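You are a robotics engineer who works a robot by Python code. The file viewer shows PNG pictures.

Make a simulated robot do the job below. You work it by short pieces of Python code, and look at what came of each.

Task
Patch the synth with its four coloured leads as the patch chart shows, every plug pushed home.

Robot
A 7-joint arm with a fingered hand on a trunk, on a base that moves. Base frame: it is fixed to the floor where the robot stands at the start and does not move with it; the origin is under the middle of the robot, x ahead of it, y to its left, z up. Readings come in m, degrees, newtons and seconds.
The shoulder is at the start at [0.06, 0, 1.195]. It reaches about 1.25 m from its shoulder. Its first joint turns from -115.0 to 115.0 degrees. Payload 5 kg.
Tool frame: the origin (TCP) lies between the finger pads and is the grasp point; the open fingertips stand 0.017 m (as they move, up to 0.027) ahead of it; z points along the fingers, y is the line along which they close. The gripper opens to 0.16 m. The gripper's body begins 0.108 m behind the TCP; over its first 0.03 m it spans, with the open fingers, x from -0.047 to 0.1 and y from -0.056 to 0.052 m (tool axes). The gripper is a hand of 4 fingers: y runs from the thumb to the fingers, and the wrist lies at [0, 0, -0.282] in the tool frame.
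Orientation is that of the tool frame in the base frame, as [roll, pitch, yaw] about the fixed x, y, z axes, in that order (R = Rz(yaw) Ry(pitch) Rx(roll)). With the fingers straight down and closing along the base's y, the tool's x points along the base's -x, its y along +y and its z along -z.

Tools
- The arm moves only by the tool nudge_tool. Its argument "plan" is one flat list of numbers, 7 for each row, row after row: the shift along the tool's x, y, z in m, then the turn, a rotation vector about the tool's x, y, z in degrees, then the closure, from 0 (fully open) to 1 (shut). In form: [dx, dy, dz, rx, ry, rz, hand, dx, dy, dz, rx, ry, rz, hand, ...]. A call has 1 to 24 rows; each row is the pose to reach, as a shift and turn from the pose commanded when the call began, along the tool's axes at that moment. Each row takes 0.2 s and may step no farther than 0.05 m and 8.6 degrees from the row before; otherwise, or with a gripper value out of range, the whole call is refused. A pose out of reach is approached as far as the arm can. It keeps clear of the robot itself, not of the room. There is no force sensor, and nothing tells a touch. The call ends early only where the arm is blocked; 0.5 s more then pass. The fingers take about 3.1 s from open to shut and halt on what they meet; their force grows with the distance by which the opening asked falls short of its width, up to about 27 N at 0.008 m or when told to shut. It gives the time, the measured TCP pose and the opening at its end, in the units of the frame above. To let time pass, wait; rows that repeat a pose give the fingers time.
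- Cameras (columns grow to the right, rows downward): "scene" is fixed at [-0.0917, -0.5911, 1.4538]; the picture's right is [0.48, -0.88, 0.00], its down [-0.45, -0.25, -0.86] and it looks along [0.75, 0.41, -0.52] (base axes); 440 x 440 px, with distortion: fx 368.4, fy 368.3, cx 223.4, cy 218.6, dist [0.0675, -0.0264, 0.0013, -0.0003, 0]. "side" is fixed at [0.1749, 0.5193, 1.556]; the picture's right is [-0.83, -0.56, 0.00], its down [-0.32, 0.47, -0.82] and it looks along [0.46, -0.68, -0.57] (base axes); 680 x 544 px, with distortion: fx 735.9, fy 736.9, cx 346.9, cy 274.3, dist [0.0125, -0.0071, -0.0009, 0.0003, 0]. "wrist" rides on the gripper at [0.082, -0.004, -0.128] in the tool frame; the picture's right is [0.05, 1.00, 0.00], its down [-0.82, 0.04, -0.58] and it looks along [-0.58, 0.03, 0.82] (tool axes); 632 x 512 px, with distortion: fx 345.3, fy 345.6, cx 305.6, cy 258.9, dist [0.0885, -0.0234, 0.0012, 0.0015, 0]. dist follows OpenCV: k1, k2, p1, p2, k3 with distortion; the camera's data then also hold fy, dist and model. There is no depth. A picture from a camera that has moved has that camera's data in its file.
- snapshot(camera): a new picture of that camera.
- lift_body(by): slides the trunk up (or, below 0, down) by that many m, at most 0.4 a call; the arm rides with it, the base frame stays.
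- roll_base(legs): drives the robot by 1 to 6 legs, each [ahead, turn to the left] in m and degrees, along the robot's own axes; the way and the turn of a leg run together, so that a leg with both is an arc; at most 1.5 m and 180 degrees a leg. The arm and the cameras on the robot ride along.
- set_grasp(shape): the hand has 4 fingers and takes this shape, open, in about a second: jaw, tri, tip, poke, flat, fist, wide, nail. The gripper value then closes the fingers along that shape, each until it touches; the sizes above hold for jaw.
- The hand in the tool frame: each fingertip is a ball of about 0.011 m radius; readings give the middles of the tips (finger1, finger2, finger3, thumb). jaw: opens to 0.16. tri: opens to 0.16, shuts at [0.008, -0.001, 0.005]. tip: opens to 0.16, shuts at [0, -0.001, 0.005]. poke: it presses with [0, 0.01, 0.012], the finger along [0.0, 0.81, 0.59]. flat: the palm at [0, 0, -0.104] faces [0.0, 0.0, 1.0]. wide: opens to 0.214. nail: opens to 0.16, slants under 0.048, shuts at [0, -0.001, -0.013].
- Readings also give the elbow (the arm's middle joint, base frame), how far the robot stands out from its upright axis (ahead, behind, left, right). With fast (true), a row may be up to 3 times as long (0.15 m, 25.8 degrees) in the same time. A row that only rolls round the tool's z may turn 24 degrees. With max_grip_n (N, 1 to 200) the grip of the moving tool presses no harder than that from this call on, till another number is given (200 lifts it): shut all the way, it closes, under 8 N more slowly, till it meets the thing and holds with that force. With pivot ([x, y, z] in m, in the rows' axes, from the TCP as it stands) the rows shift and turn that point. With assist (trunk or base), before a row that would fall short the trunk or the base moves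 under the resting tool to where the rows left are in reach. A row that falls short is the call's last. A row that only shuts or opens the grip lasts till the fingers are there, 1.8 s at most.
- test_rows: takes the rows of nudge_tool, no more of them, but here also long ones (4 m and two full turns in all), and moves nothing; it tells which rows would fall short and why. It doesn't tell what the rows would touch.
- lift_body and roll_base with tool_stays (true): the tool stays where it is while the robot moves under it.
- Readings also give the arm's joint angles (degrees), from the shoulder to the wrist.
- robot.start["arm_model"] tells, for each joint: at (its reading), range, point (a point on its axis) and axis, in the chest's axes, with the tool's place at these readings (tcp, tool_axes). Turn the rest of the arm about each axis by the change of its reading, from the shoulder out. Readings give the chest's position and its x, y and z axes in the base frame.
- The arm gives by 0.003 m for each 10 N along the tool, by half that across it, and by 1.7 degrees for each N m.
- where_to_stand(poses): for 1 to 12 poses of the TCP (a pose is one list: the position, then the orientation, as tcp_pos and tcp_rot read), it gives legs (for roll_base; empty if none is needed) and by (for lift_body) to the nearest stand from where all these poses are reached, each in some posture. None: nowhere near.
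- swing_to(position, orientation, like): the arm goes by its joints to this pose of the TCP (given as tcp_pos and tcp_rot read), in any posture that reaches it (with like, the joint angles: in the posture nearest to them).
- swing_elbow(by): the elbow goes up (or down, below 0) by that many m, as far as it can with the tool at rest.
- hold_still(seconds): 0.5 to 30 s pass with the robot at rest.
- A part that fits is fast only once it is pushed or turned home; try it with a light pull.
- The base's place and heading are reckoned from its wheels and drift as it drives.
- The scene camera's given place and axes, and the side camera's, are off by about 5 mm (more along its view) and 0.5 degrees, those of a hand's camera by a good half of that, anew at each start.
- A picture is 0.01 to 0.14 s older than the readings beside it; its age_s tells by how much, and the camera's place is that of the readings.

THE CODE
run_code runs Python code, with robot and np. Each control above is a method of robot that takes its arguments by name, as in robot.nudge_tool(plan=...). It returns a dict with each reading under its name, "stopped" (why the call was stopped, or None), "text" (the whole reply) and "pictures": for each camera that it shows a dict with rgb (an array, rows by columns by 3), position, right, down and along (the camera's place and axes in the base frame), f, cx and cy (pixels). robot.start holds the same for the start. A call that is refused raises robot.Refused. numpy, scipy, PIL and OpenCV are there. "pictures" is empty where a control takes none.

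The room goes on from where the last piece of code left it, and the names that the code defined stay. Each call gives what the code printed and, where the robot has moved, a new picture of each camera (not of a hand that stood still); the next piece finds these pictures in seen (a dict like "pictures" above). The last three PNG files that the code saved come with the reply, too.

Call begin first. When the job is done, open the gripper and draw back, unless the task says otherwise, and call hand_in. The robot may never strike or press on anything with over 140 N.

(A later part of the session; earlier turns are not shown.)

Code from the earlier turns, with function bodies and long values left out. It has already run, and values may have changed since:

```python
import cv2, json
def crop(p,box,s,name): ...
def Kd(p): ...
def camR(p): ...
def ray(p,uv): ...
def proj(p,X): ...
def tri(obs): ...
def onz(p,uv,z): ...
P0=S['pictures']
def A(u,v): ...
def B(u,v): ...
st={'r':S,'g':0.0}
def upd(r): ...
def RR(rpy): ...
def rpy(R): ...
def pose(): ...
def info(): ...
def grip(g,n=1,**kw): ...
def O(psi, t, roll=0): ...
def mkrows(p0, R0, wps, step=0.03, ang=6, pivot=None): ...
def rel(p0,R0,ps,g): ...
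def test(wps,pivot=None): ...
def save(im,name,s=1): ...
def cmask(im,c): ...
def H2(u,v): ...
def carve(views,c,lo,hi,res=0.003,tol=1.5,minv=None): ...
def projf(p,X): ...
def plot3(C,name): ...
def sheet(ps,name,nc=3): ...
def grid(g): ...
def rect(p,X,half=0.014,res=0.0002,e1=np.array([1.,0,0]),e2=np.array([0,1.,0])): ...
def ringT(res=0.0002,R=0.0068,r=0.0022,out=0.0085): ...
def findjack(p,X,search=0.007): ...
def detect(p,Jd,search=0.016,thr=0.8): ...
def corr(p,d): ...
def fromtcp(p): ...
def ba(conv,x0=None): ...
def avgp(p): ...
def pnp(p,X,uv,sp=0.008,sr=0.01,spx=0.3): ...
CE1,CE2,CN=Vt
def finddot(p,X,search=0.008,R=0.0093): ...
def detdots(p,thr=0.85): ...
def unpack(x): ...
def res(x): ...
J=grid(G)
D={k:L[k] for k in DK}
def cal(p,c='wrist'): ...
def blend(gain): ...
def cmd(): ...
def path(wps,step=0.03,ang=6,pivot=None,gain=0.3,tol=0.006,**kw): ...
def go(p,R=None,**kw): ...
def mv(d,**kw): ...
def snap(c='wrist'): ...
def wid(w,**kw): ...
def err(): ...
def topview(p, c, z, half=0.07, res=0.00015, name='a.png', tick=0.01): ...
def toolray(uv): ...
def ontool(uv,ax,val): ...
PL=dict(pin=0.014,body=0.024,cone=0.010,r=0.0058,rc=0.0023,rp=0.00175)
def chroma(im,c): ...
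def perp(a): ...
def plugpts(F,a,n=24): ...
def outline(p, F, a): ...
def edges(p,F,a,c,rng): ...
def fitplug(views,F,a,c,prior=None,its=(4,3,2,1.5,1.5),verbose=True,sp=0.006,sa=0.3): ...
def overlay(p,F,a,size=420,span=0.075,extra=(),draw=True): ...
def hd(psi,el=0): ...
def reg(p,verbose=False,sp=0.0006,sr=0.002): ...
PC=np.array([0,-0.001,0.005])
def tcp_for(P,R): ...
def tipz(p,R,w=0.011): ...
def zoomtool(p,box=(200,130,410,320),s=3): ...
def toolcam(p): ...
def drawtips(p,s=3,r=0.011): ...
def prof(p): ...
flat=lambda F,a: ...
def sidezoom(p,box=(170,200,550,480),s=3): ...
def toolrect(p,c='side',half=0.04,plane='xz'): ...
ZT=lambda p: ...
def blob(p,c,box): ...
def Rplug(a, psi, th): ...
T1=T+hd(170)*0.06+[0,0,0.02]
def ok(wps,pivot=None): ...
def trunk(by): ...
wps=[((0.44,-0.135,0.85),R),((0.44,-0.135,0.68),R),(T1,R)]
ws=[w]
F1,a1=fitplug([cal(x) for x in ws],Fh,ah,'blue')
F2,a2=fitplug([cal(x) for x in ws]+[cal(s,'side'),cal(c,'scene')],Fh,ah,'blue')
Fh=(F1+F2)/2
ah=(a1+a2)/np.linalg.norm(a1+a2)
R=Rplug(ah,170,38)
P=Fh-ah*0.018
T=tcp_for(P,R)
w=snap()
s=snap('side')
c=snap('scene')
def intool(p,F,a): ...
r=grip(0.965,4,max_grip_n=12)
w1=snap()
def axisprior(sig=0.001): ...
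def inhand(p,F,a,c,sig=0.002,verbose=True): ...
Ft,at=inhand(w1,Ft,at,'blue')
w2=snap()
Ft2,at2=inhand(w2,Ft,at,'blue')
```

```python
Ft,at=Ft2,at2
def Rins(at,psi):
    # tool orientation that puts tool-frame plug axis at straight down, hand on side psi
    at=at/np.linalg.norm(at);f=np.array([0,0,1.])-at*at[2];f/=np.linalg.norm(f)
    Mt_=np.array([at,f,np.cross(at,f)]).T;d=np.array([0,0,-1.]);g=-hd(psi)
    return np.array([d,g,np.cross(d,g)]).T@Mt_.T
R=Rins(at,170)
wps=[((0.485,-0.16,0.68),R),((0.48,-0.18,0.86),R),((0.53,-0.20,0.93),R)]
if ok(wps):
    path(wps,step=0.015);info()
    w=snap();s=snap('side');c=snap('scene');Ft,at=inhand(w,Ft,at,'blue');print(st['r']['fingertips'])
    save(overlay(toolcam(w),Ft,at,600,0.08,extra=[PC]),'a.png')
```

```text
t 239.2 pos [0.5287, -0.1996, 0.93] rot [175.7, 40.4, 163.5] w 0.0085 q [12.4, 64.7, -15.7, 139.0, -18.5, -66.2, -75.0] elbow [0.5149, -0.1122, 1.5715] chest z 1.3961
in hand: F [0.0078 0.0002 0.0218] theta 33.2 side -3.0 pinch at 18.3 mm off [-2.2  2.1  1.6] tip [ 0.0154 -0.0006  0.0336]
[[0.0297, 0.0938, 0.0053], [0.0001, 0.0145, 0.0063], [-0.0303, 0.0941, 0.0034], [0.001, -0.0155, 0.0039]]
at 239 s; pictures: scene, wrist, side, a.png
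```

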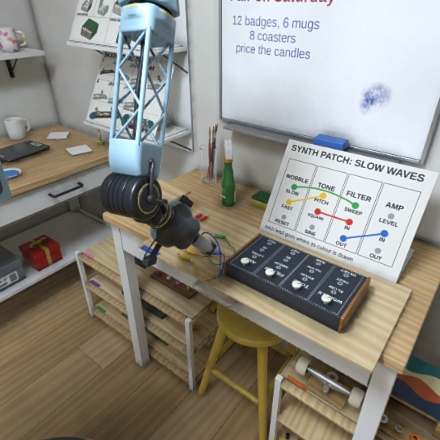

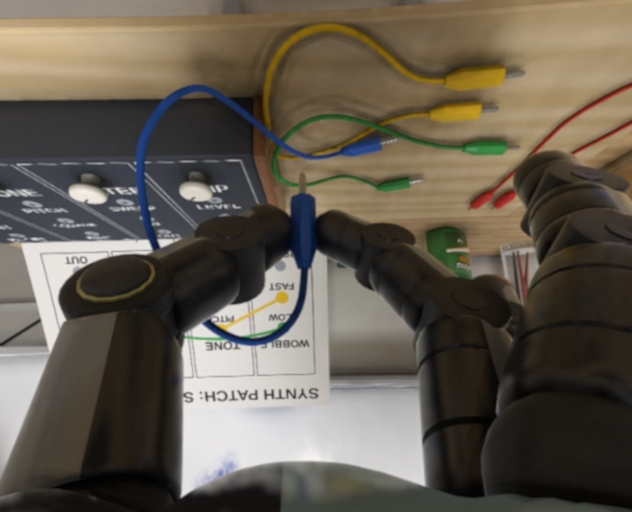

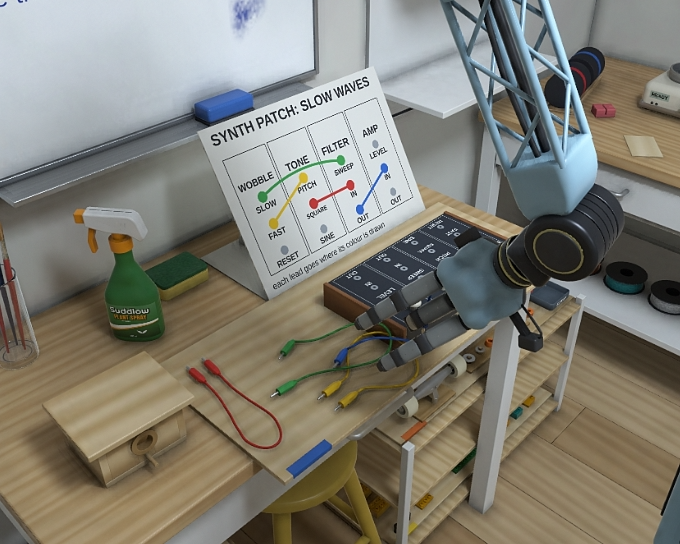

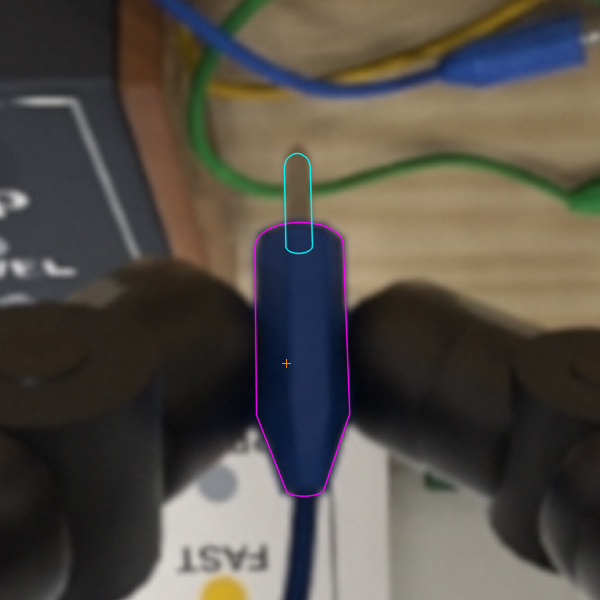

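```python
at=np.array([np.sin(np.radians(39)),-0.05,np.cos(np.radians(39))]);at/=np.linalg.norm(at)
Ft,at=fitplug([toolcam(w)],Ft2,at,'blue',prior=axisprior(0.001),sa=0.01)
tipt=Ft+at*PL['pin']
R1=Rins(at,155);R=Rins(at,130)
wps=[((0.60,-0.21,1.04),R1),((0.68,-0.28,1.04),R)]
if ok(wps):
    path(wps,step=0.015,ang=4);info()
    w=snap();s=snap('side');c=snap('scene')
    sheet([sidezoom(s,(250,170,480,420),3),sidezoom(c,(170,130,320,300),4.4)],'a.png',2)
```

```text
blue F [0.0078 0.0002 0.0228] a [ 0.6277 -0.0546  0.7766] psi -5.0 el 50.9 med 0.21 n [39] sd [0.45 0.09 0.94] [0.4 0.5]
t 243.3 pos [0.68, -0.2782, 1.0396] rot [175.7, 38.8, 123.3] w 0.0069 q [-4.8, 50.6, -23.8, 121.7, 22.3, -20.8, -63.8] elbow [0.4709, 0.0149, 1.6828] chest z 1.3961
at 243 s; pictures: scene, wrist, side, a.png
```

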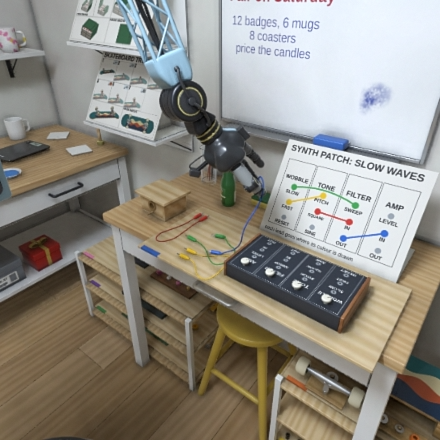

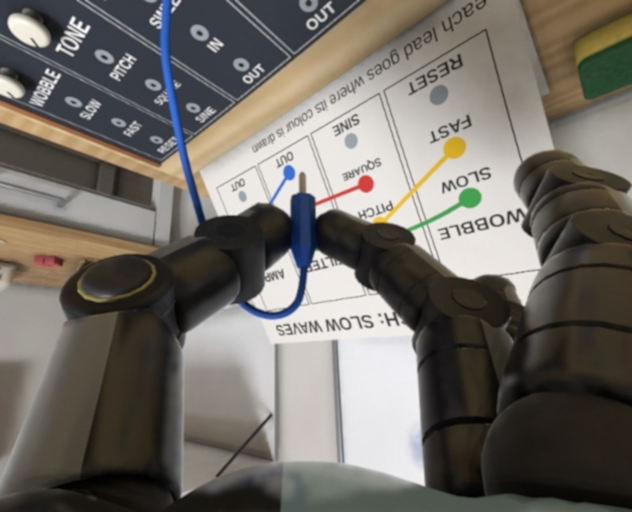

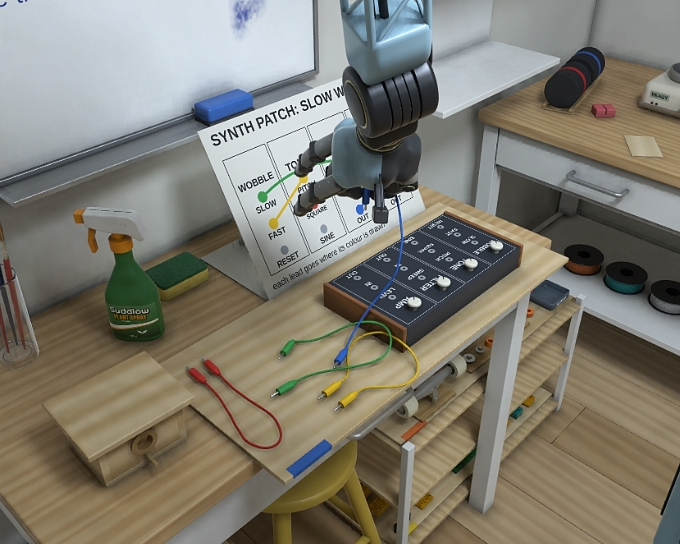

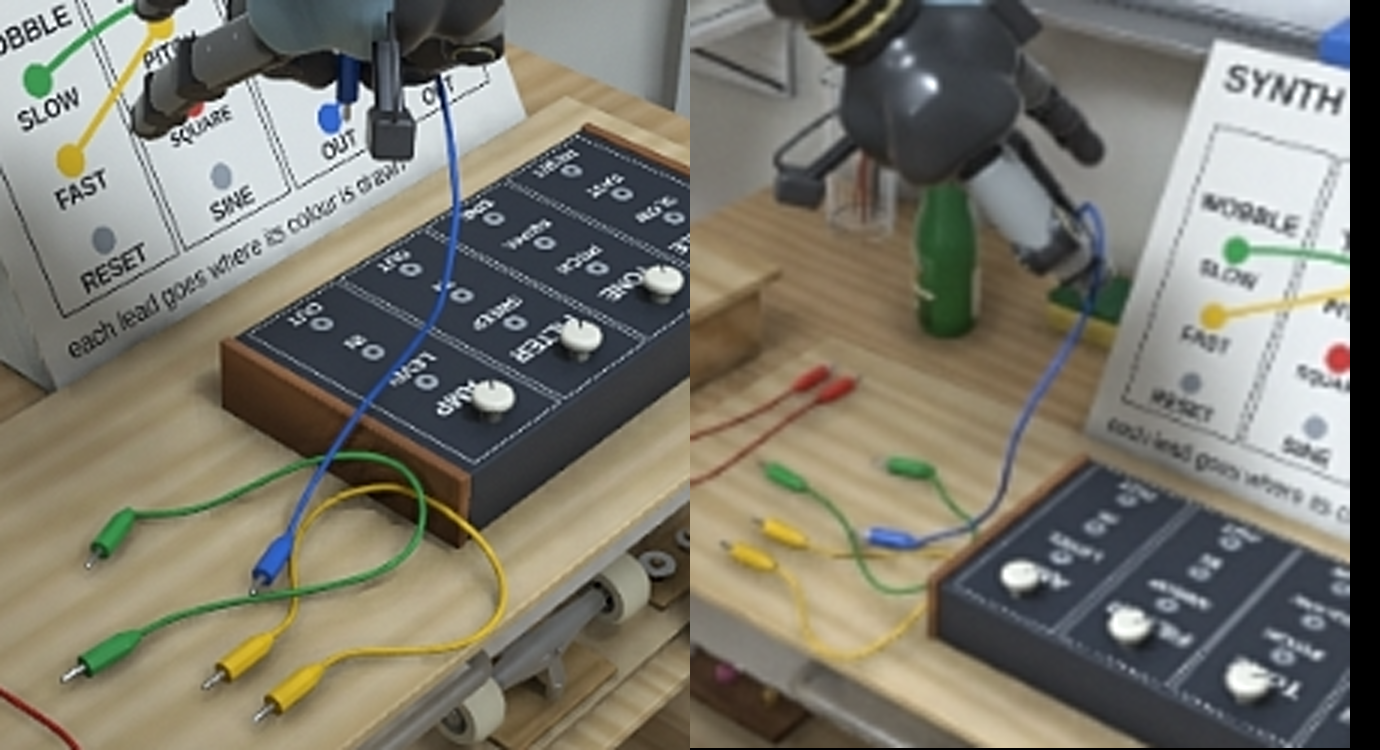

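```python
wps=[((0.69,-0.21,1.09),R),((0.70,-0.19,1.17),R),((0.71,-0.23,1.18),R)]
if ok(wps):
    path(wps,step=0.006,ang=4);info()
    upd(robot.hold_still(seconds=6))
    w=snap();s=snap('side');c=snap('scene')
    sheet([sidezoom(s,(250,100,480,420),3),sidezoom(c,(170,80,320,300),4.4)],'a.png',2)
```

```text
t 251.9 pos [0.7102, -0.2315, 1.1805] rot [175.7, 38.8, 123.3] w 0.0061 q [-24.0, 40.3, -41.7, 121.6, 30.8, -3.4, -69.5] elbow [0.3895, 0.1158, 1.7551] chest z 1.3961
at 258 s; pictures: scene, wrist, side, a.png
```

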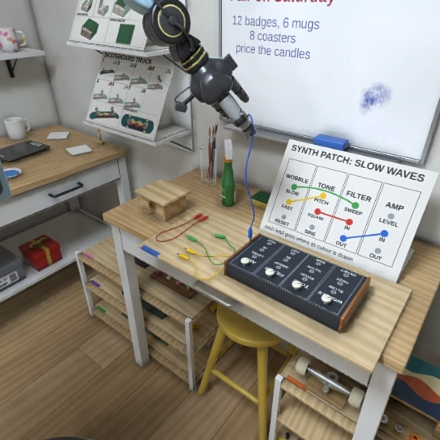

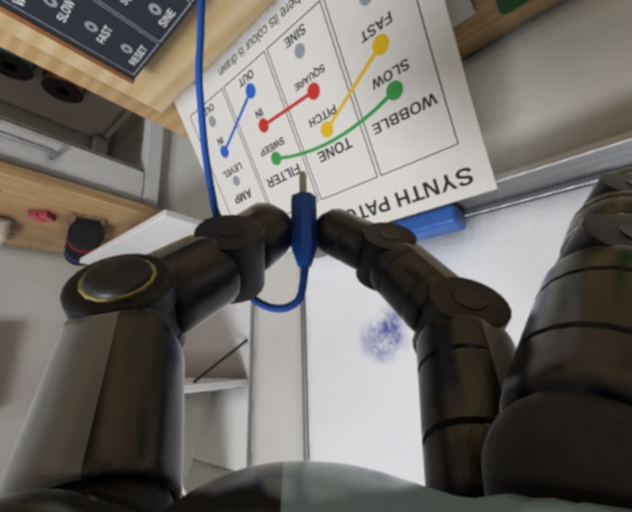

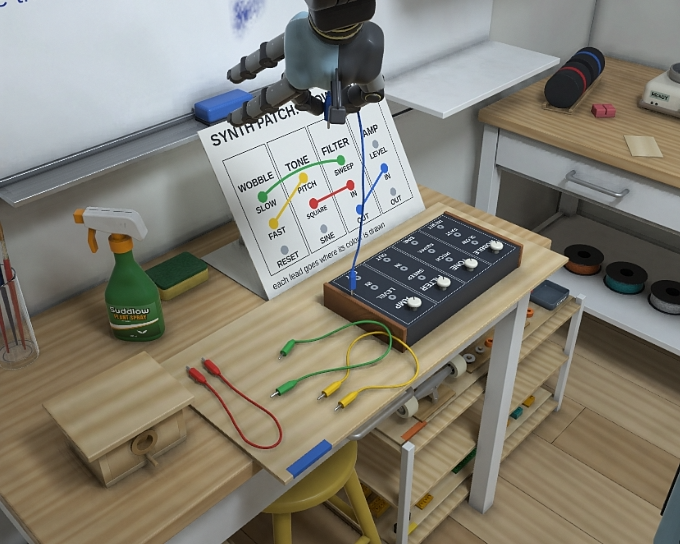

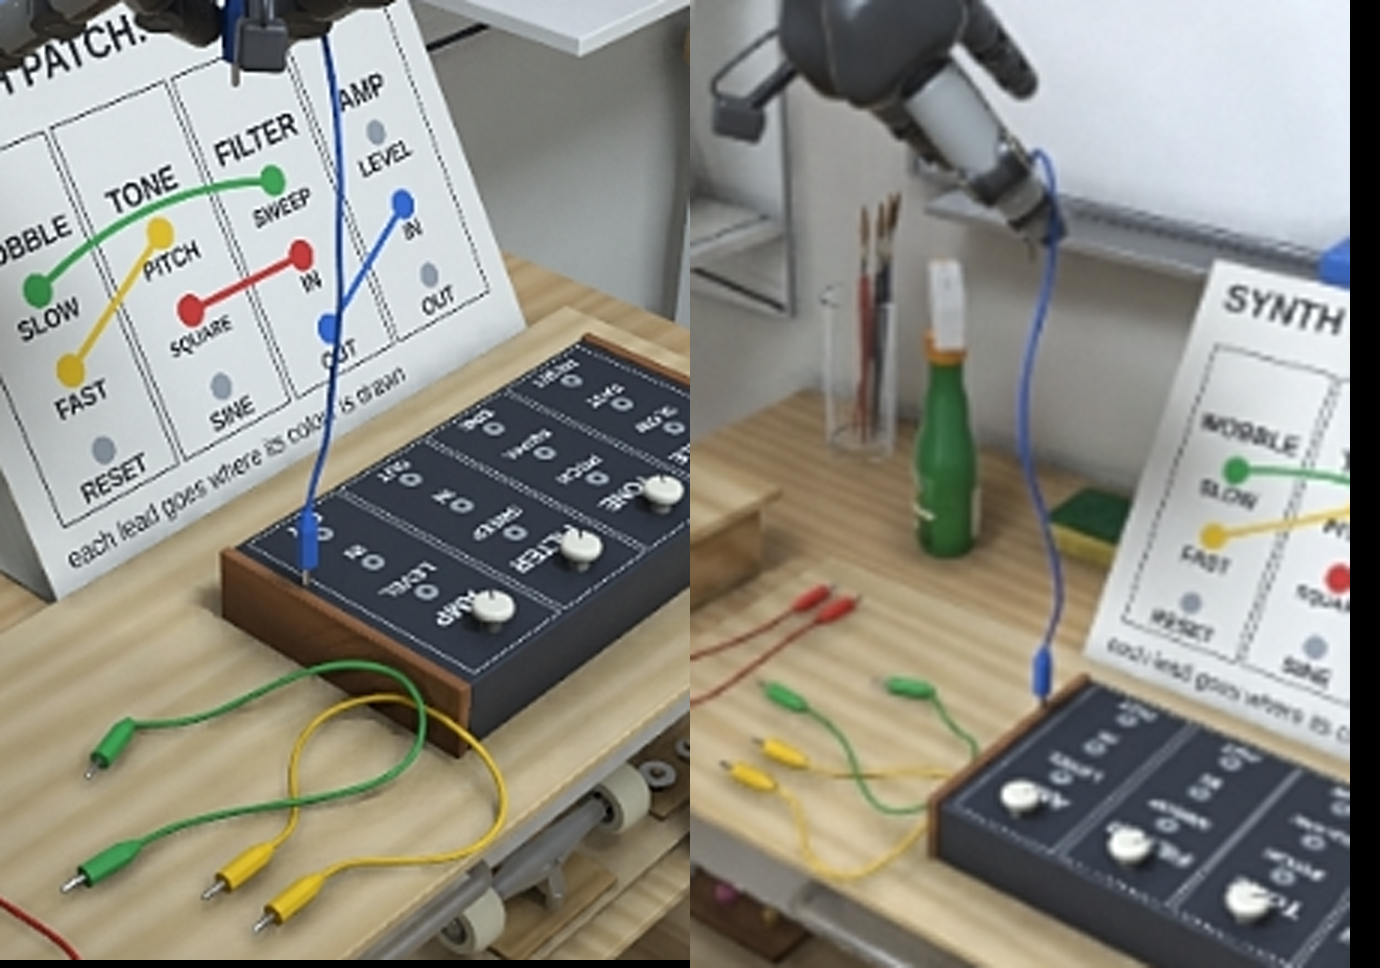

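```python
DOWN=np.array([0,0,-1.])
def dangle(c,F0,n=1,its=(2,2,2,1.5,1.5),verbose=True,plumb=0.03):
    out=[]
    for i in range(n):
        s=cal(snap('side'),'side');sc=cal(snap('scene'),'scene')
        F,a=fitplug([s,sc],F0,DOWN,c,prior=lambda F,a:a[:2]/plumb,its=its,verbose=verbose);out.append(F+a*PL['pin']);F0=F
    return F,a,np.array(out),s,sc
X,e=tri([(cal(s,'side'),(352.7,282)),(cal(c,'scene'),(249.8,233.5))]);print(X,e)
Fb,ab,tips,s_,c_=dangle('blue',X+[0,0,-0.013],3);print(tips)
sheet([overlay(s_,Fb,ab,600,0.09),overlay(c_,Fb,ab,600,0.09)],'a.png',2)
```

```text
[ 0.69   -0.2589  0.8848] [0.0007, 0.0007]
blue F [ 0.6907 -0.2578  0.8751] a [ 0.001   0.0053 -1.    ] psi 79.6 el -89.7 med 0.13 n [34, 43] sd [0.32 0.33 0.35] [1.  0.9]
blue F [ 0.6907 -0.2578  0.8751] a [ 0.0004  0.0064 -1.    ] psi 86.3 el -89.6 med 0.12 n [34, 43] sd [0.32 0.33 0.35] [1.  0.9]
blue F [ 0.6907 -0.2578  0.8752] a [ 0.0002  0.0074 -1.    ] psi 88.2 el -89.6 med 0.12 n [34, 43] sd [0.32 0.34 0.36] [1.  0.9]
[[ 0.6907 -0.2578  0.8611]
 [ 0.6907 -0.2577  0.8611]
 [ 0.6907 -0.2577  0.8612]]
at 258 s; pictures: a.png
```

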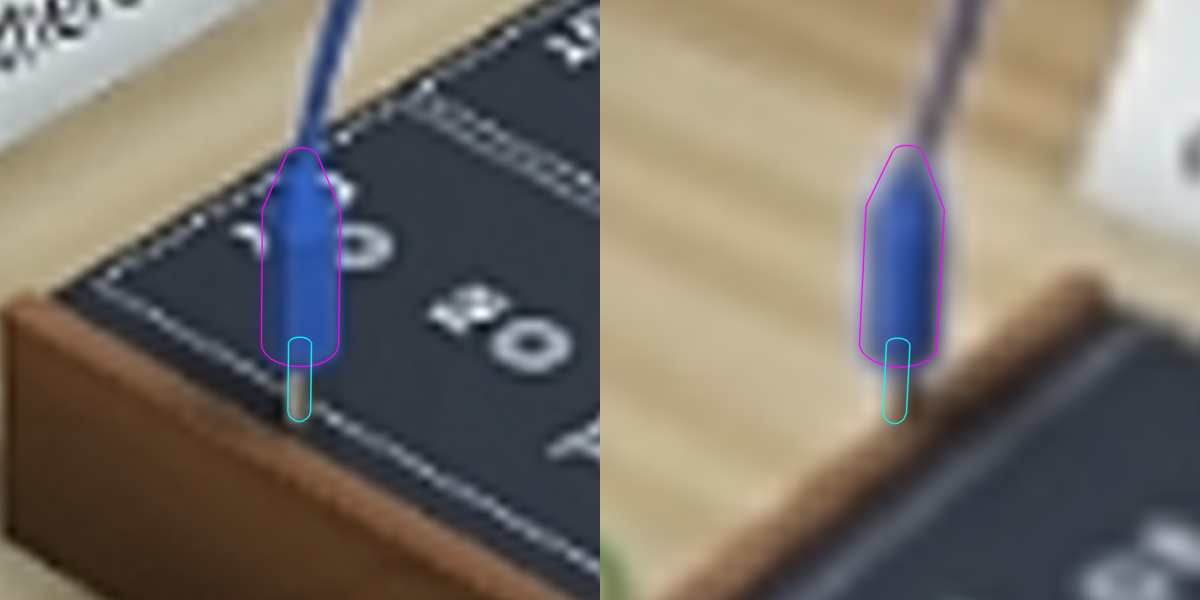

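```python
def dotc(p,X,fn,R=0.0093):
    res=0.0004;n=int((R+0.003)/res);a=np.arange(-n,n+1)*res;T=cv2.GaussianBlur((np.hypot(a[:,None],a[None,:])<R).astype(np.float32),(0,0),2.5)
    im,a=rect(p,X,0.004+n*res+1e-6,res,CE1,CE2);g=fn(im).astype(np.float32)
    m=cv2.matchTemplate(g,T,cv2.TM_CCOEFF_NORMED);i,j=np.unravel_index(m.argmax(),m.shape)
    if i in(0,m.shape[0]-1) or j in(0,m.shape[1]-1): return np.array([np.nan]*2)
    di=(m[i-1,j]-m[i+1,j])/(2*(m[i-1,j]-2*m[i,j]+m[i+1,j]));dj=(m[i,j-1]-m[i,j+1])/(2*(m[i,j-1]-2*m[i,j]+m[i,j+1]))
    return projf(p,X+CE1*(a[i+n]+di*res)+CE2*(a[j+n]+dj*res))[0]
for nm in('side','scene'):
    q=cal(P0[nm],nm)
    for k in('g1','g2','y1','y2','r1','r2','b1','b2'):
        c_={'g':'green','y':'yellow','r':'red','b':'blue'}[k[0]];u0=projf(q,D[k])[0]
        print(nm,k,'chroma',np.round(dotc(q,D[k],lambda im:chroma(im,c_))-u0,2),'luma',np.round(dotc(q,D[k],lambda im:-im.astype(float)@[.3,.59,.11])-u0,2))
d=J['amp_in']+[0,0,0.008]-tips[-1];print(d)
mv([0,0,0.004],step=0.002,gain=0);mv(d-[0,0,0.004]+[0,0,0.004],step=0.002,gain=0);mv([0,0,-0.004],step=0.002,gain=0)
upd(robot.hold_still(seconds=8))
Fb,ab,tips,s_,c_=dangle('blue',J['amp_in']+[0,0,0.022],2);print((tips-J['amp_in'])*1000)
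sheet([overlay(s_,Fb,ab,600,0.07,extra=[J['amp_in']]),overlay(c_,Fb,ab,600,0.07,extra=[J['amp_in']])],'a.png',2)
```

```text
side g1 chroma [0.13 0.03] luma [-0.06 -0.03]
side g2 chroma [-0.05  0.07] luma [ 0.01 -0.1 ]
side y1 chroma [ 0.05 -0.03] luma [-0.15 -0.2 ]
side y2 chroma [-0.01  0.12] luma [-0.02 -0.34]
side r1 chroma [0.12 0.04] luma [-0.03 -0.  ]
side r2 chroma [-0.07  0.14] luma [-0.02 -0.02]
side b1 chroma [ 0.13 -0.08] luma [-0.04 -0.04]
side b2 chroma [-0.13  0.15] luma [-0.02 -0.06]
scene g1 chroma [0.09 0.06] luma [ 0.01 -0.  ]
scene g2 chroma [-0.14 -0.01] luma [ 0.01 -0.  ]
scene y1 chroma [ 0.17 -0.07] luma [ 0.07 -0.25]
scene y2 chroma [-0.17  0.05] luma [ 0.07 -0.19]
scene r1 chroma [0.13 0.08] luma [0.01 0.03]
scene r2 chroma [-0.18 -0.01] luma [-0.03 -0.01]
scene b1 chroma [ 0.13 -0.  ] luma [-0.   -0.05]
scene b2 chroma [-0.11  0.07] luma [ 0.02 -0.01]
[-0.0138 -0.0442  0.0008]
blue F [ 0.6769 -0.3012  0.8767] a [ 0.0038  0.0137 -0.9999] psi 74.4 el -89.2 med 0.15 n [43, 43] sd [0.35 0.35 0.33] [1.1 1. ]
blue F [ 0.677  -0.3012  0.8768] a [ 0.0039  0.0152 -0.9999] psi 75.6 el -89.1 med 0.14 n [43, 43] sd [0.35 0.36 0.33] [1.1 1. ]
[[0.1356 0.8971 8.7466]
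 [0.1443 0.9396 8.7715]]
at 273 s; pictures: scene, wrist, side, a.png
```

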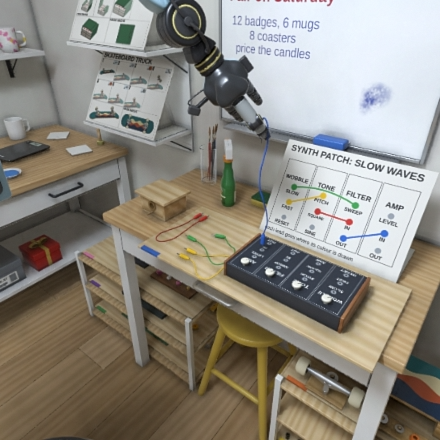

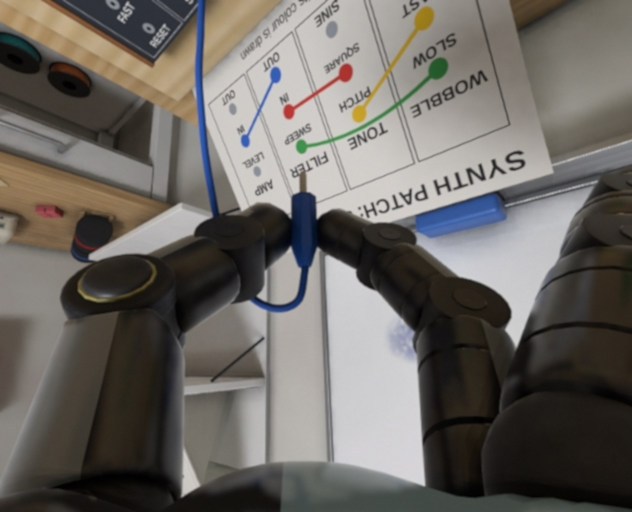

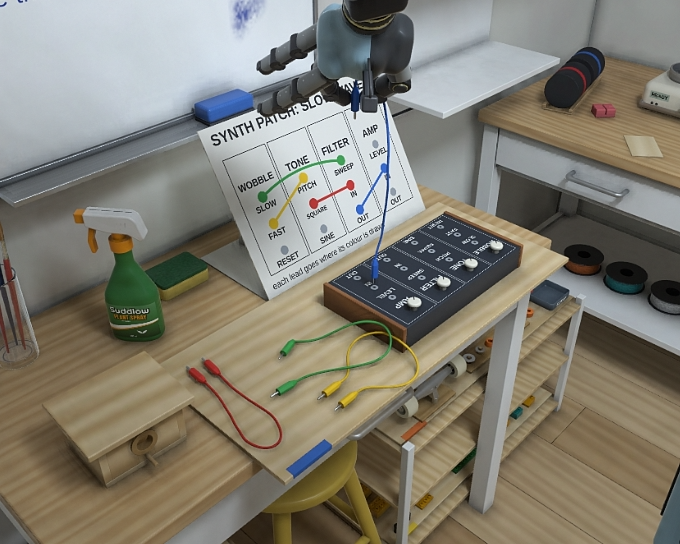

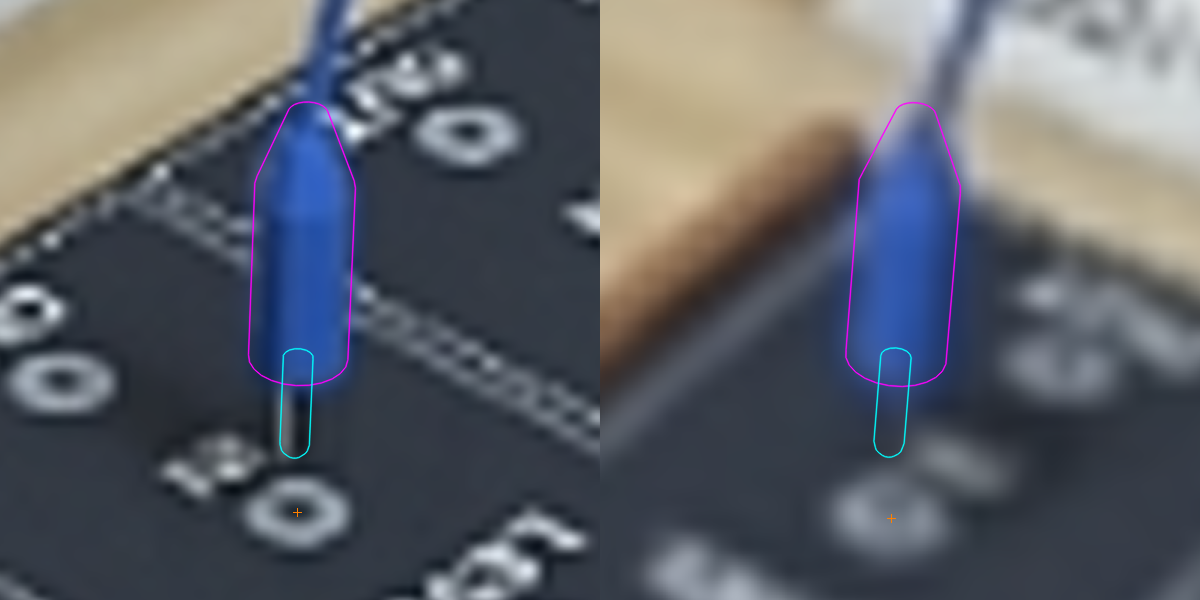

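```python
jk=J['amp_in']
Fb,ab,tips,s_,c_=dangle('blue',Fb,1,plumb=0.002);e=tips[-1]-jk;print(e*1000)
mv([-e[0],-e[1],-0.006],step=0.001,gain=0);upd(robot.hold_still(seconds=3))
Fb,ab,tips,s_,c_=dangle('blue',Fb+[0,0,-0.006],1,plumb=0.002);e=tips[-1]-jk;print(e*1000)
ims=[overlay(s_,Fb,ab,400,0.07,extra=[jk])];im2=[overlay(c_,Fb,ab,400,0.07,extra=[jk])]
for i in range(3):
    mv([0,0,-0.003],step=0.001,gain=0)
    Fb,ab,tips,s_,c_=dangle('blue',Fb+[0,0,-0.002],1,plumb=0.3);e=tips[-1]-jk;print(e*1000)
    ims.append(overlay(s_,Fb,ab,400,0.07,extra=[jk]));im2.append(overlay(c_,Fb,ab,400,0.07,extra=[jk]))
    if ab[2]>-0.98: break
sheet(ims+im2,'a.png',len(ims))
```

```text
blue F [ 0.6769 -0.3014  0.8767] a [ 0.0001  0.0002 -1.    ] psi 69.2 el -90.0 med 0.17 n [43, 43] sd [0.23 0.19 0.31] [0.1 0.1]
[0.0035 0.4848 8.7516]
blue F [ 0.6765 -0.3017  0.8703] a [ 0.0001  0.     -1.    ] psi 28.9 el -90.0 med 0.16 n [43, 43] sd [0.22 0.21 0.33] [0.1 0.1]
[-0.3457  0.1379  2.345 ]
blue F [ 0.6781 -0.3026  0.8658] a [ 0.0054  0.1413 -0.99  ] psi 87.8 el -81.9 med 0.19 n [39, 42] sd [0.41 0.42 0.44] [1.8 1.4]
[ 1.2736  1.2762 -2.0815]
blue F [ 0.678  -0.3015  0.8677] a [-0.0929  0.0345 -0.9951] psi 159.6 el -84.3 med 0.14 n [43, 43] sd [0.41 0.4  0.33] [1.5 1.3]
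[-0.1692  0.8176 -0.211 ]
blue F [ 0.6785 -0.3014  0.8676] a [-0.1325  0.0385 -0.9904] psi 163.8 el -82.1 med 0.15 n [43, 43] sd [0.4  0.38 0.33] [1.5 1.4]
[-0.2458  1.0013 -0.285 ]
at 283 s; pictures: scene, wrist, side, a.png
```

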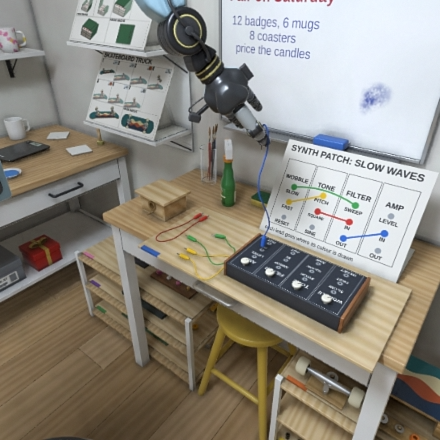

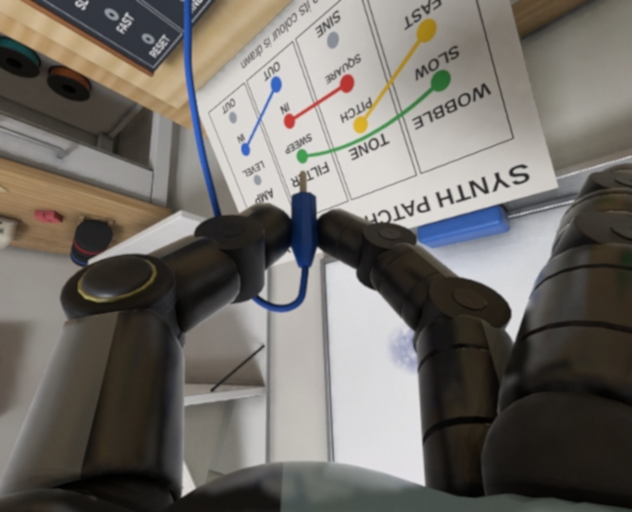

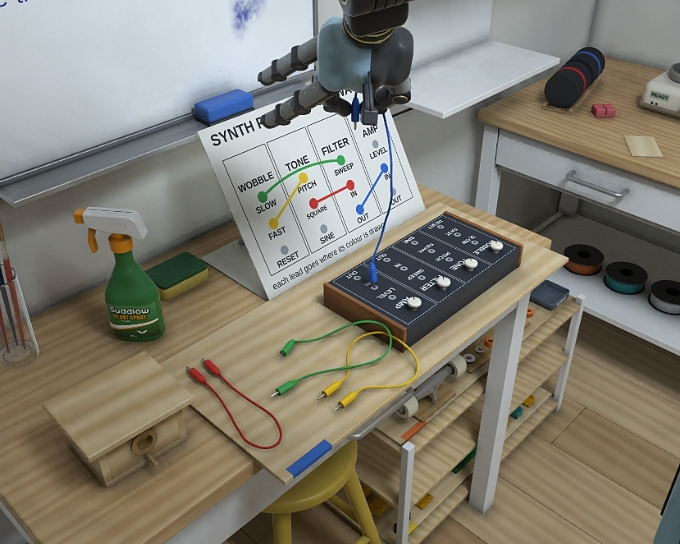

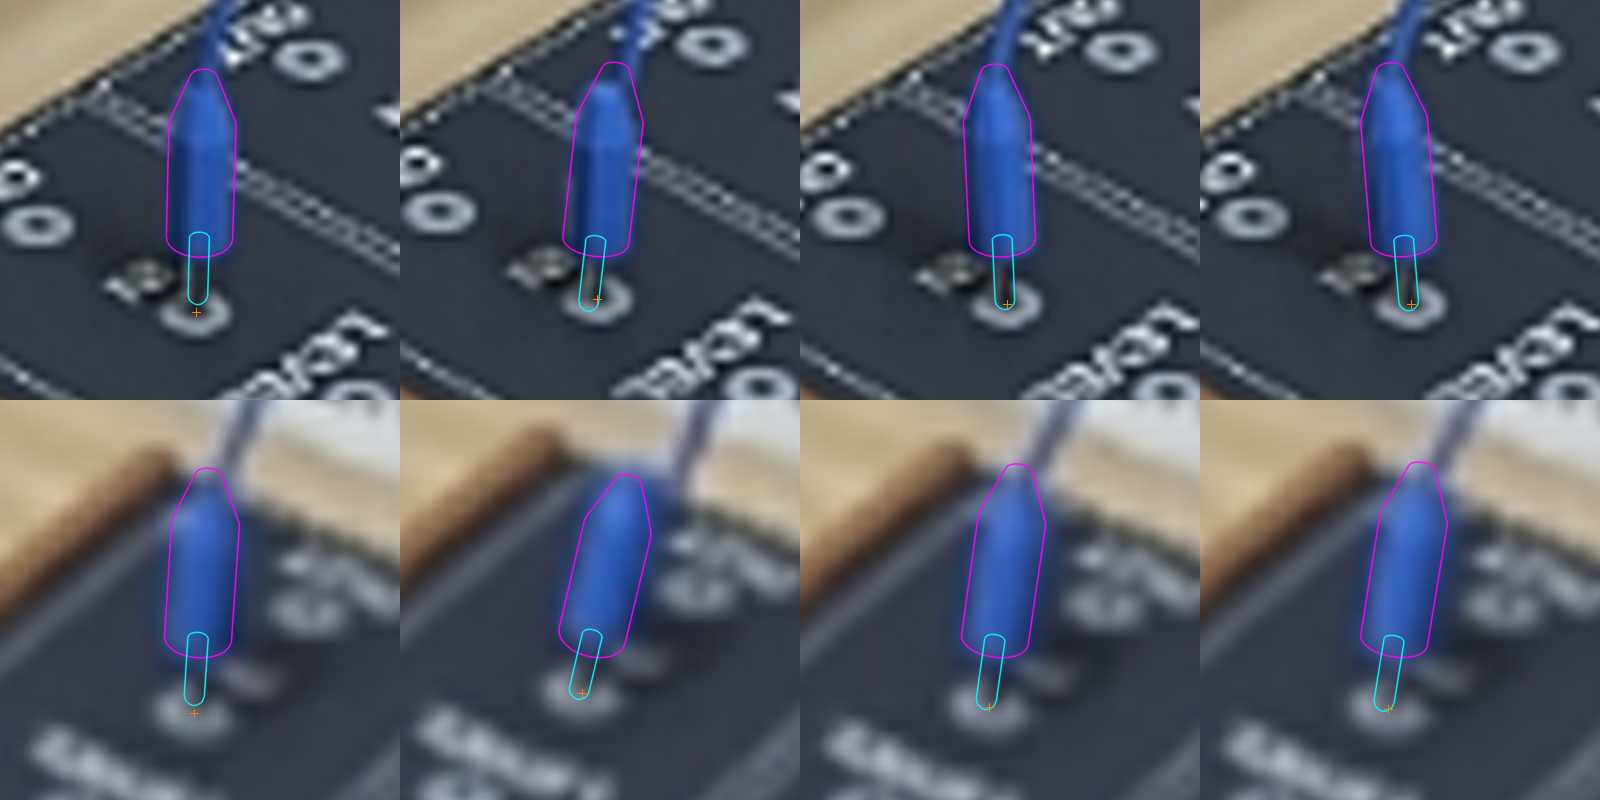

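```python
mv([0,0,0.009],step=0.001,gain=0);upd(robot.hold_still(seconds=4))
Fb,ab,tips,s_,c_=dangle('blue',jk+[0,0,0.0165],1,plumb=0.002);e=tips[-1]-jk;print(e*1000)
Hc=cmd()[0]-e   # hand position with tip at jack centre, panel level
def trial(off,c='blue',depth=0.007):
    go(Hc+[off[0],off[1],0.002],step=0.001,gain=0);upd(robot.hold_still(seconds=3))
    F,a,t0,s0,c0=dangle(c,jk+[off[0],off[1],0.016],1,plumb=0.002,verbose=False)
    go(Hc+[off[0],off[1],-depth],step=0.0007,gain=0);upd(robot.hold_still(seconds=1.5))
    F,a,t1,s1,c1=dangle(c,jk+[off[0],off[1],0.012],1,plumb=0.3,verbose=False,its=(2,2,2,2,1.5,1.5))
    print(np.array(off)*1000,'free',np.round((t0[0]-jk)*1000,2),'down',np.round((t1[0]-jk)*1000,2),'tilt',np.round(np.degrees(a[:2]),1))
    return F,a,s1,c1
ims=[];im2=[]
for off in[(0,-0.001),(0.001,0),(-0.001,0),(0,0.001)]:
    Fb,ab,s_,c_=trial(off);ims.append(overlay(s_,Fb,ab,400,0.07,extra=[jk]));im2.append(overlay(c_,Fb,ab,400,0.07,extra=[jk]))
    if Fb[2]<jk[2]+0.011: break
    if off!=(0,0.001): go(Hc+[off[0],off[1],0.002],step=0.001,gain=0)
sheet(ims+im2,'a.png',len(ims))
```

```text
blue F [ 0.6778 -0.301   0.869 ] a [-0.0001 -0.     -1.    ] psi -164.8 el -90.0 med 0.13 n [43, 43] sd [0.21 0.2  0.32] [0.1 0.1]
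[0.9304 0.8665 0.9748]
[ 0. -1.] free [ 1.01 -0.58  1.54] down [-0.27  1.05 -0.28] tilt [-5.   4.4]
[1. 0.] free [ 2.17 -0.72  2.07] down [ 2.66 -0.9   1.51] tilt [-12.1   1.7]
[-1.  0.] free [ 2.1  -0.62  1.92] down [ 3.03 -0.82  1.48] tilt [-9.   1.4]
[0. 1.] free [1.4  0.01 1.8 ] down [ 1.64 -0.29  1.47] tilt [-10.6   0.9]
at 329 s; pictures: scene, wrist, side, a.png
```

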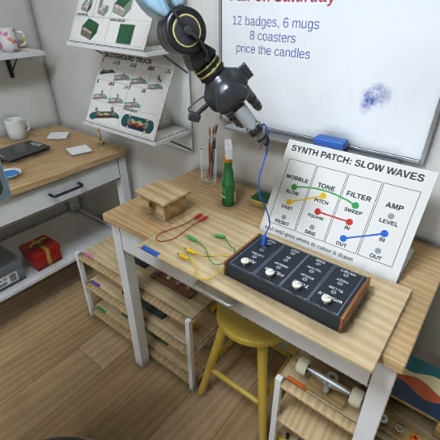

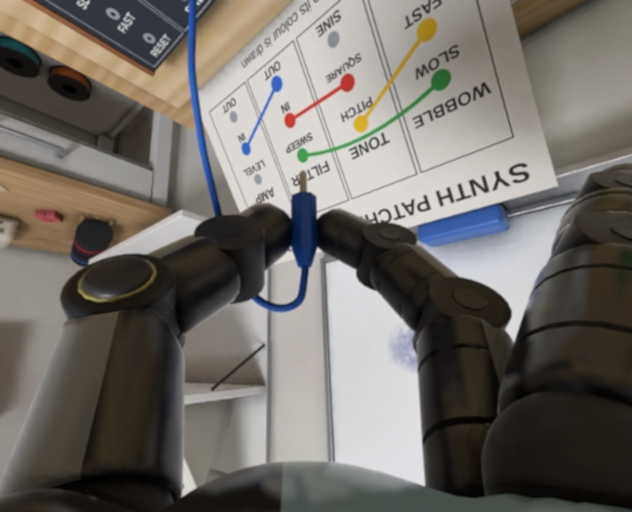

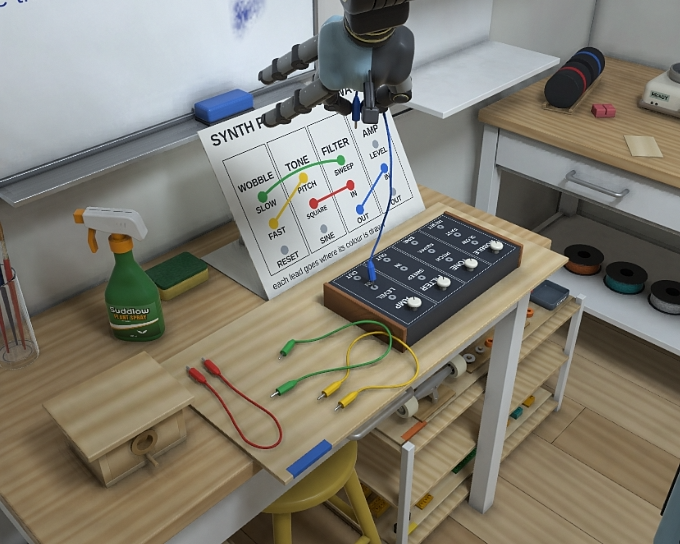

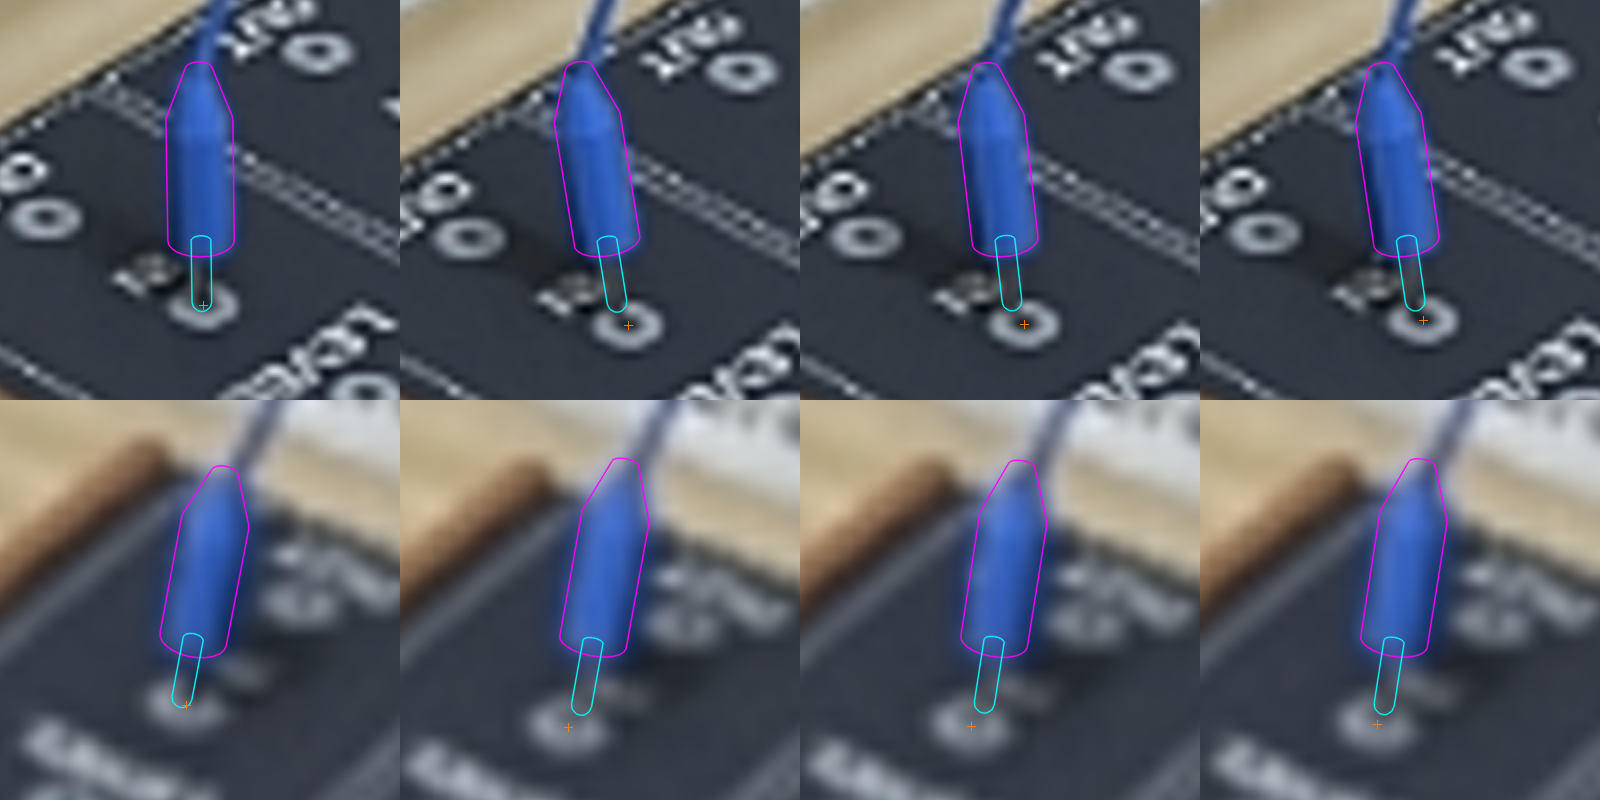

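```python
go(Hc+[0,0,0.006],step=0.001,gain=0);upd(robot.hold_still(seconds=5))
Fb,ab,tips,s_,c_=dangle('blue',jk+[0,0,0.02],1,plumb=0.002);e=tips[-1]-jk;print(e*1000)
Hc=cmd()[0]-e+[-0.0002,0.0004,0]
go(Hc+[0,0,0.004],step=0.001,gain=0);upd(robot.hold_still(seconds=4))
ims=[]
def meas():
    global Fb,ab
    Fb,ab,t1,s1,c1=dangle('blue',Fb,1,plumb=0.3,verbose=False,its=(2,2,2,2,1.5,1.5))
    print(np.round((cmd()[0]-Hc)*1000,1),'tip',np.round((t1[0]-jk)*1000,2),'tilt',np.round(np.degrees(ab[:2]),1));ims.append(overlay(s1,Fb,ab,300,0.07,extra=[jk]))
meas()
for dz in(0.001,-0.002,-0.005,-0.009,-0.014,-0.02):
    p=cmd()[0].copy();p[2]=Hc[2]+dz
    go(p,step=0.0007,gain=0);upd(robot.hold_still(seconds=1.5));meas()
    if Fb[2]<jk[2]+0.0165 and np.linalg.norm(ab[:2])>0.03:
        mv(np.r_[np.clip(ab[:2]*0.07,-0.01,0.01),0],step=0.001,gain=0);upd(robot.hold_still(seconds=1.5));meas()
sheet(ims,'a.png',6)
```

```text
blue F [ 0.6781 -0.3021  0.874 ] a [ 0.0001  0.0001 -1.    ] psi 50.6 el -90.0 med 0.17 n [43, 43] sd [0.25 0.2  0.31] [0.1 0.1]
[ 1.2516 -0.2364  5.9727]
[0. 0. 4.] tip [0.62 0.26 3.45] tilt [ 0.8 -0.4]
[0. 0. 1.] tip [0.23 0.31 1.69] tilt [0.7 0.1]
[ 0.  0. -2.] tip [-0.45  1.19  0.08] tilt [0.2 1.3]
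[ 0.  0. -5.] tip [-0.18  0.96 -0.01] tilt [-0.9  0.9]
[ 0.  0. -9.] tip [-0.21  1.18 -0.21] tilt [-5.2  3.3]
[-6.3  4.1 -9. ] tip [-0.08  1.12 -0.26] tilt [-5.3  3.3]
[ -6.3   4.1 -14. ] tip [-0.2   1.31 -0.28] tilt [-5.9  3.7]
[-13.6   8.5 -14. ] tip [-0.19  1.16 -0.25] tilt [-6.   3.3]
[-13.6   8.5 -20. ] tip [-0.12  1.   -0.3 ] tilt [-8.1  1. ]
[-23.4   9.7 -20. ] tip [-0.2   0.96 -0.24] tilt [-8.2  0.8]
at 372 s; pictures: scene, wrist, side, a.png
```

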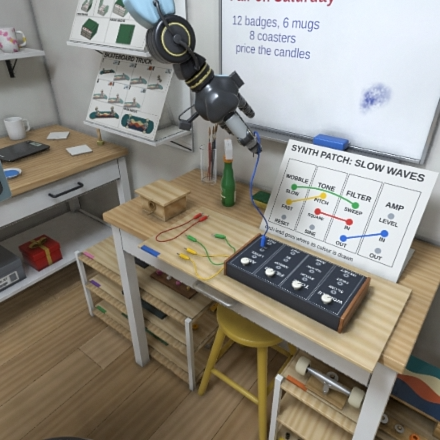

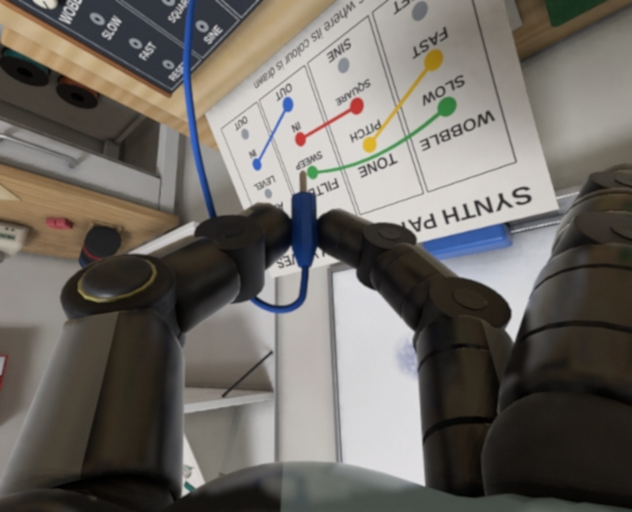

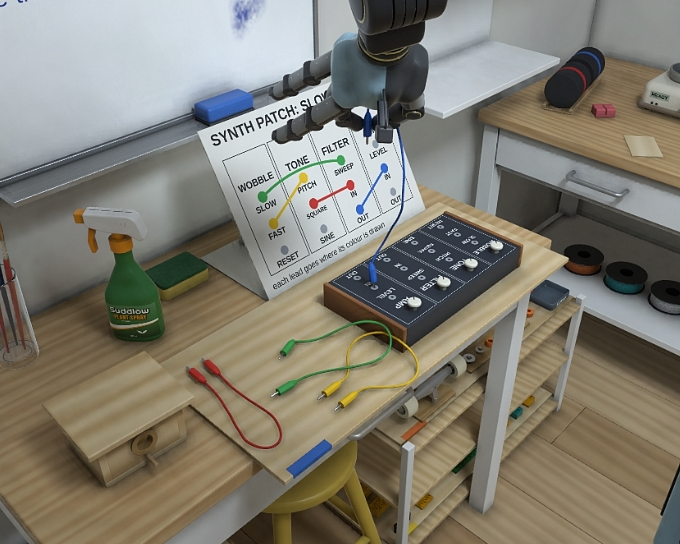

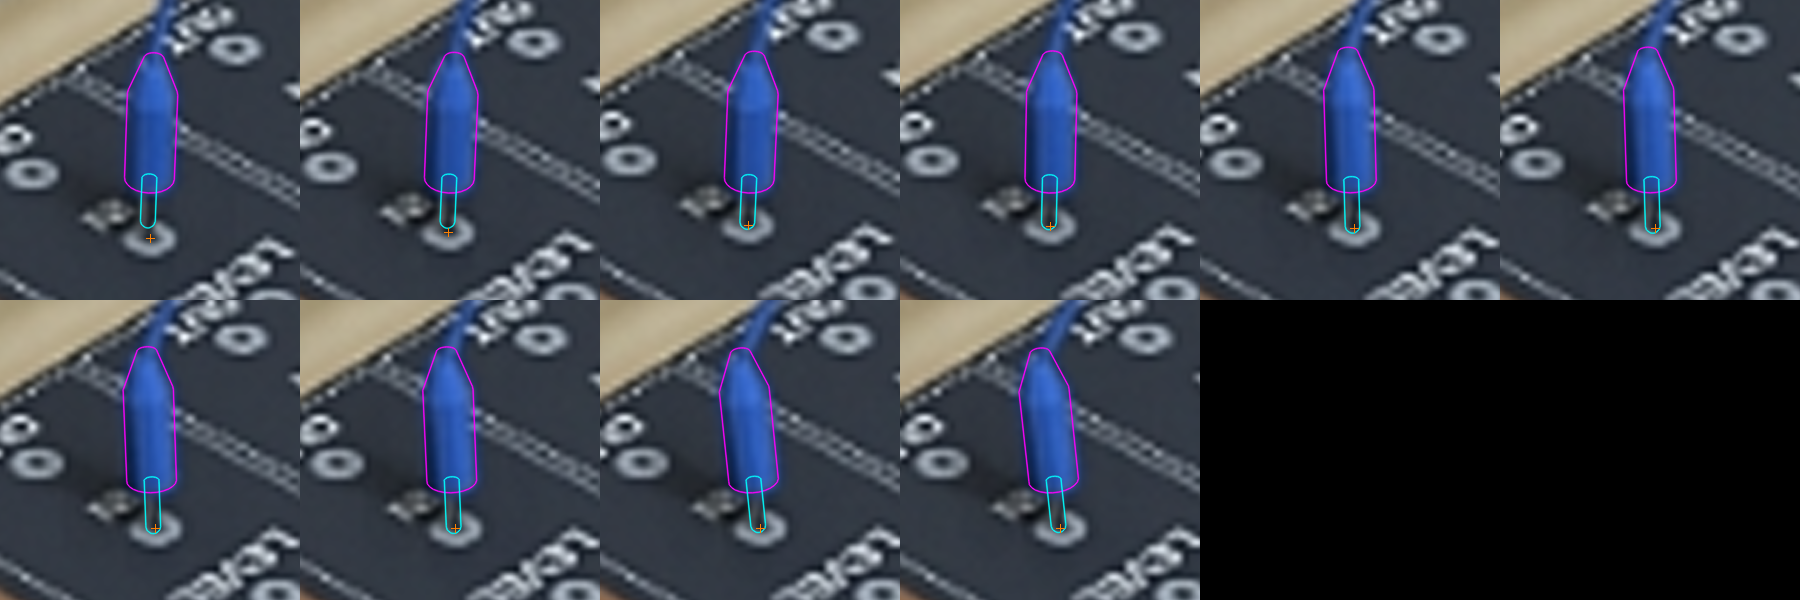

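```python
ims=[]
for d in[(-0.01,0,-0.015),(0.0,-0.02,-0.02),(0.01,-0.03,-0.03)]:
    mv(d,step=0.002,gain=0);upd(robot.hold_still(seconds=1.5));meas()
    if ab[2]>-0.95: break
sheet(ims,'a.png',3)
s=snap('side');c=snap('scene')
sheet([sidezoom(s,(250,100,480,420),3),sidezoom(c,(170,80,320,300),4.4)],'b.png',2)
```

```text
[-33.4   9.7 -35. ] tip [-0.15  0.95 -0.32] tilt [-8.2  0.8]
[-33.4 -10.3 -55. ] tip [-0.24  1.11 -0.33] tilt [-9.6  1.5]
[-23.4 -40.3 -85. ] tip [-0.34  0.94 -0.44] tilt [-11.3   1.6]
at 387 s; pictures: scene, wrist, side, a.png, b.png
```

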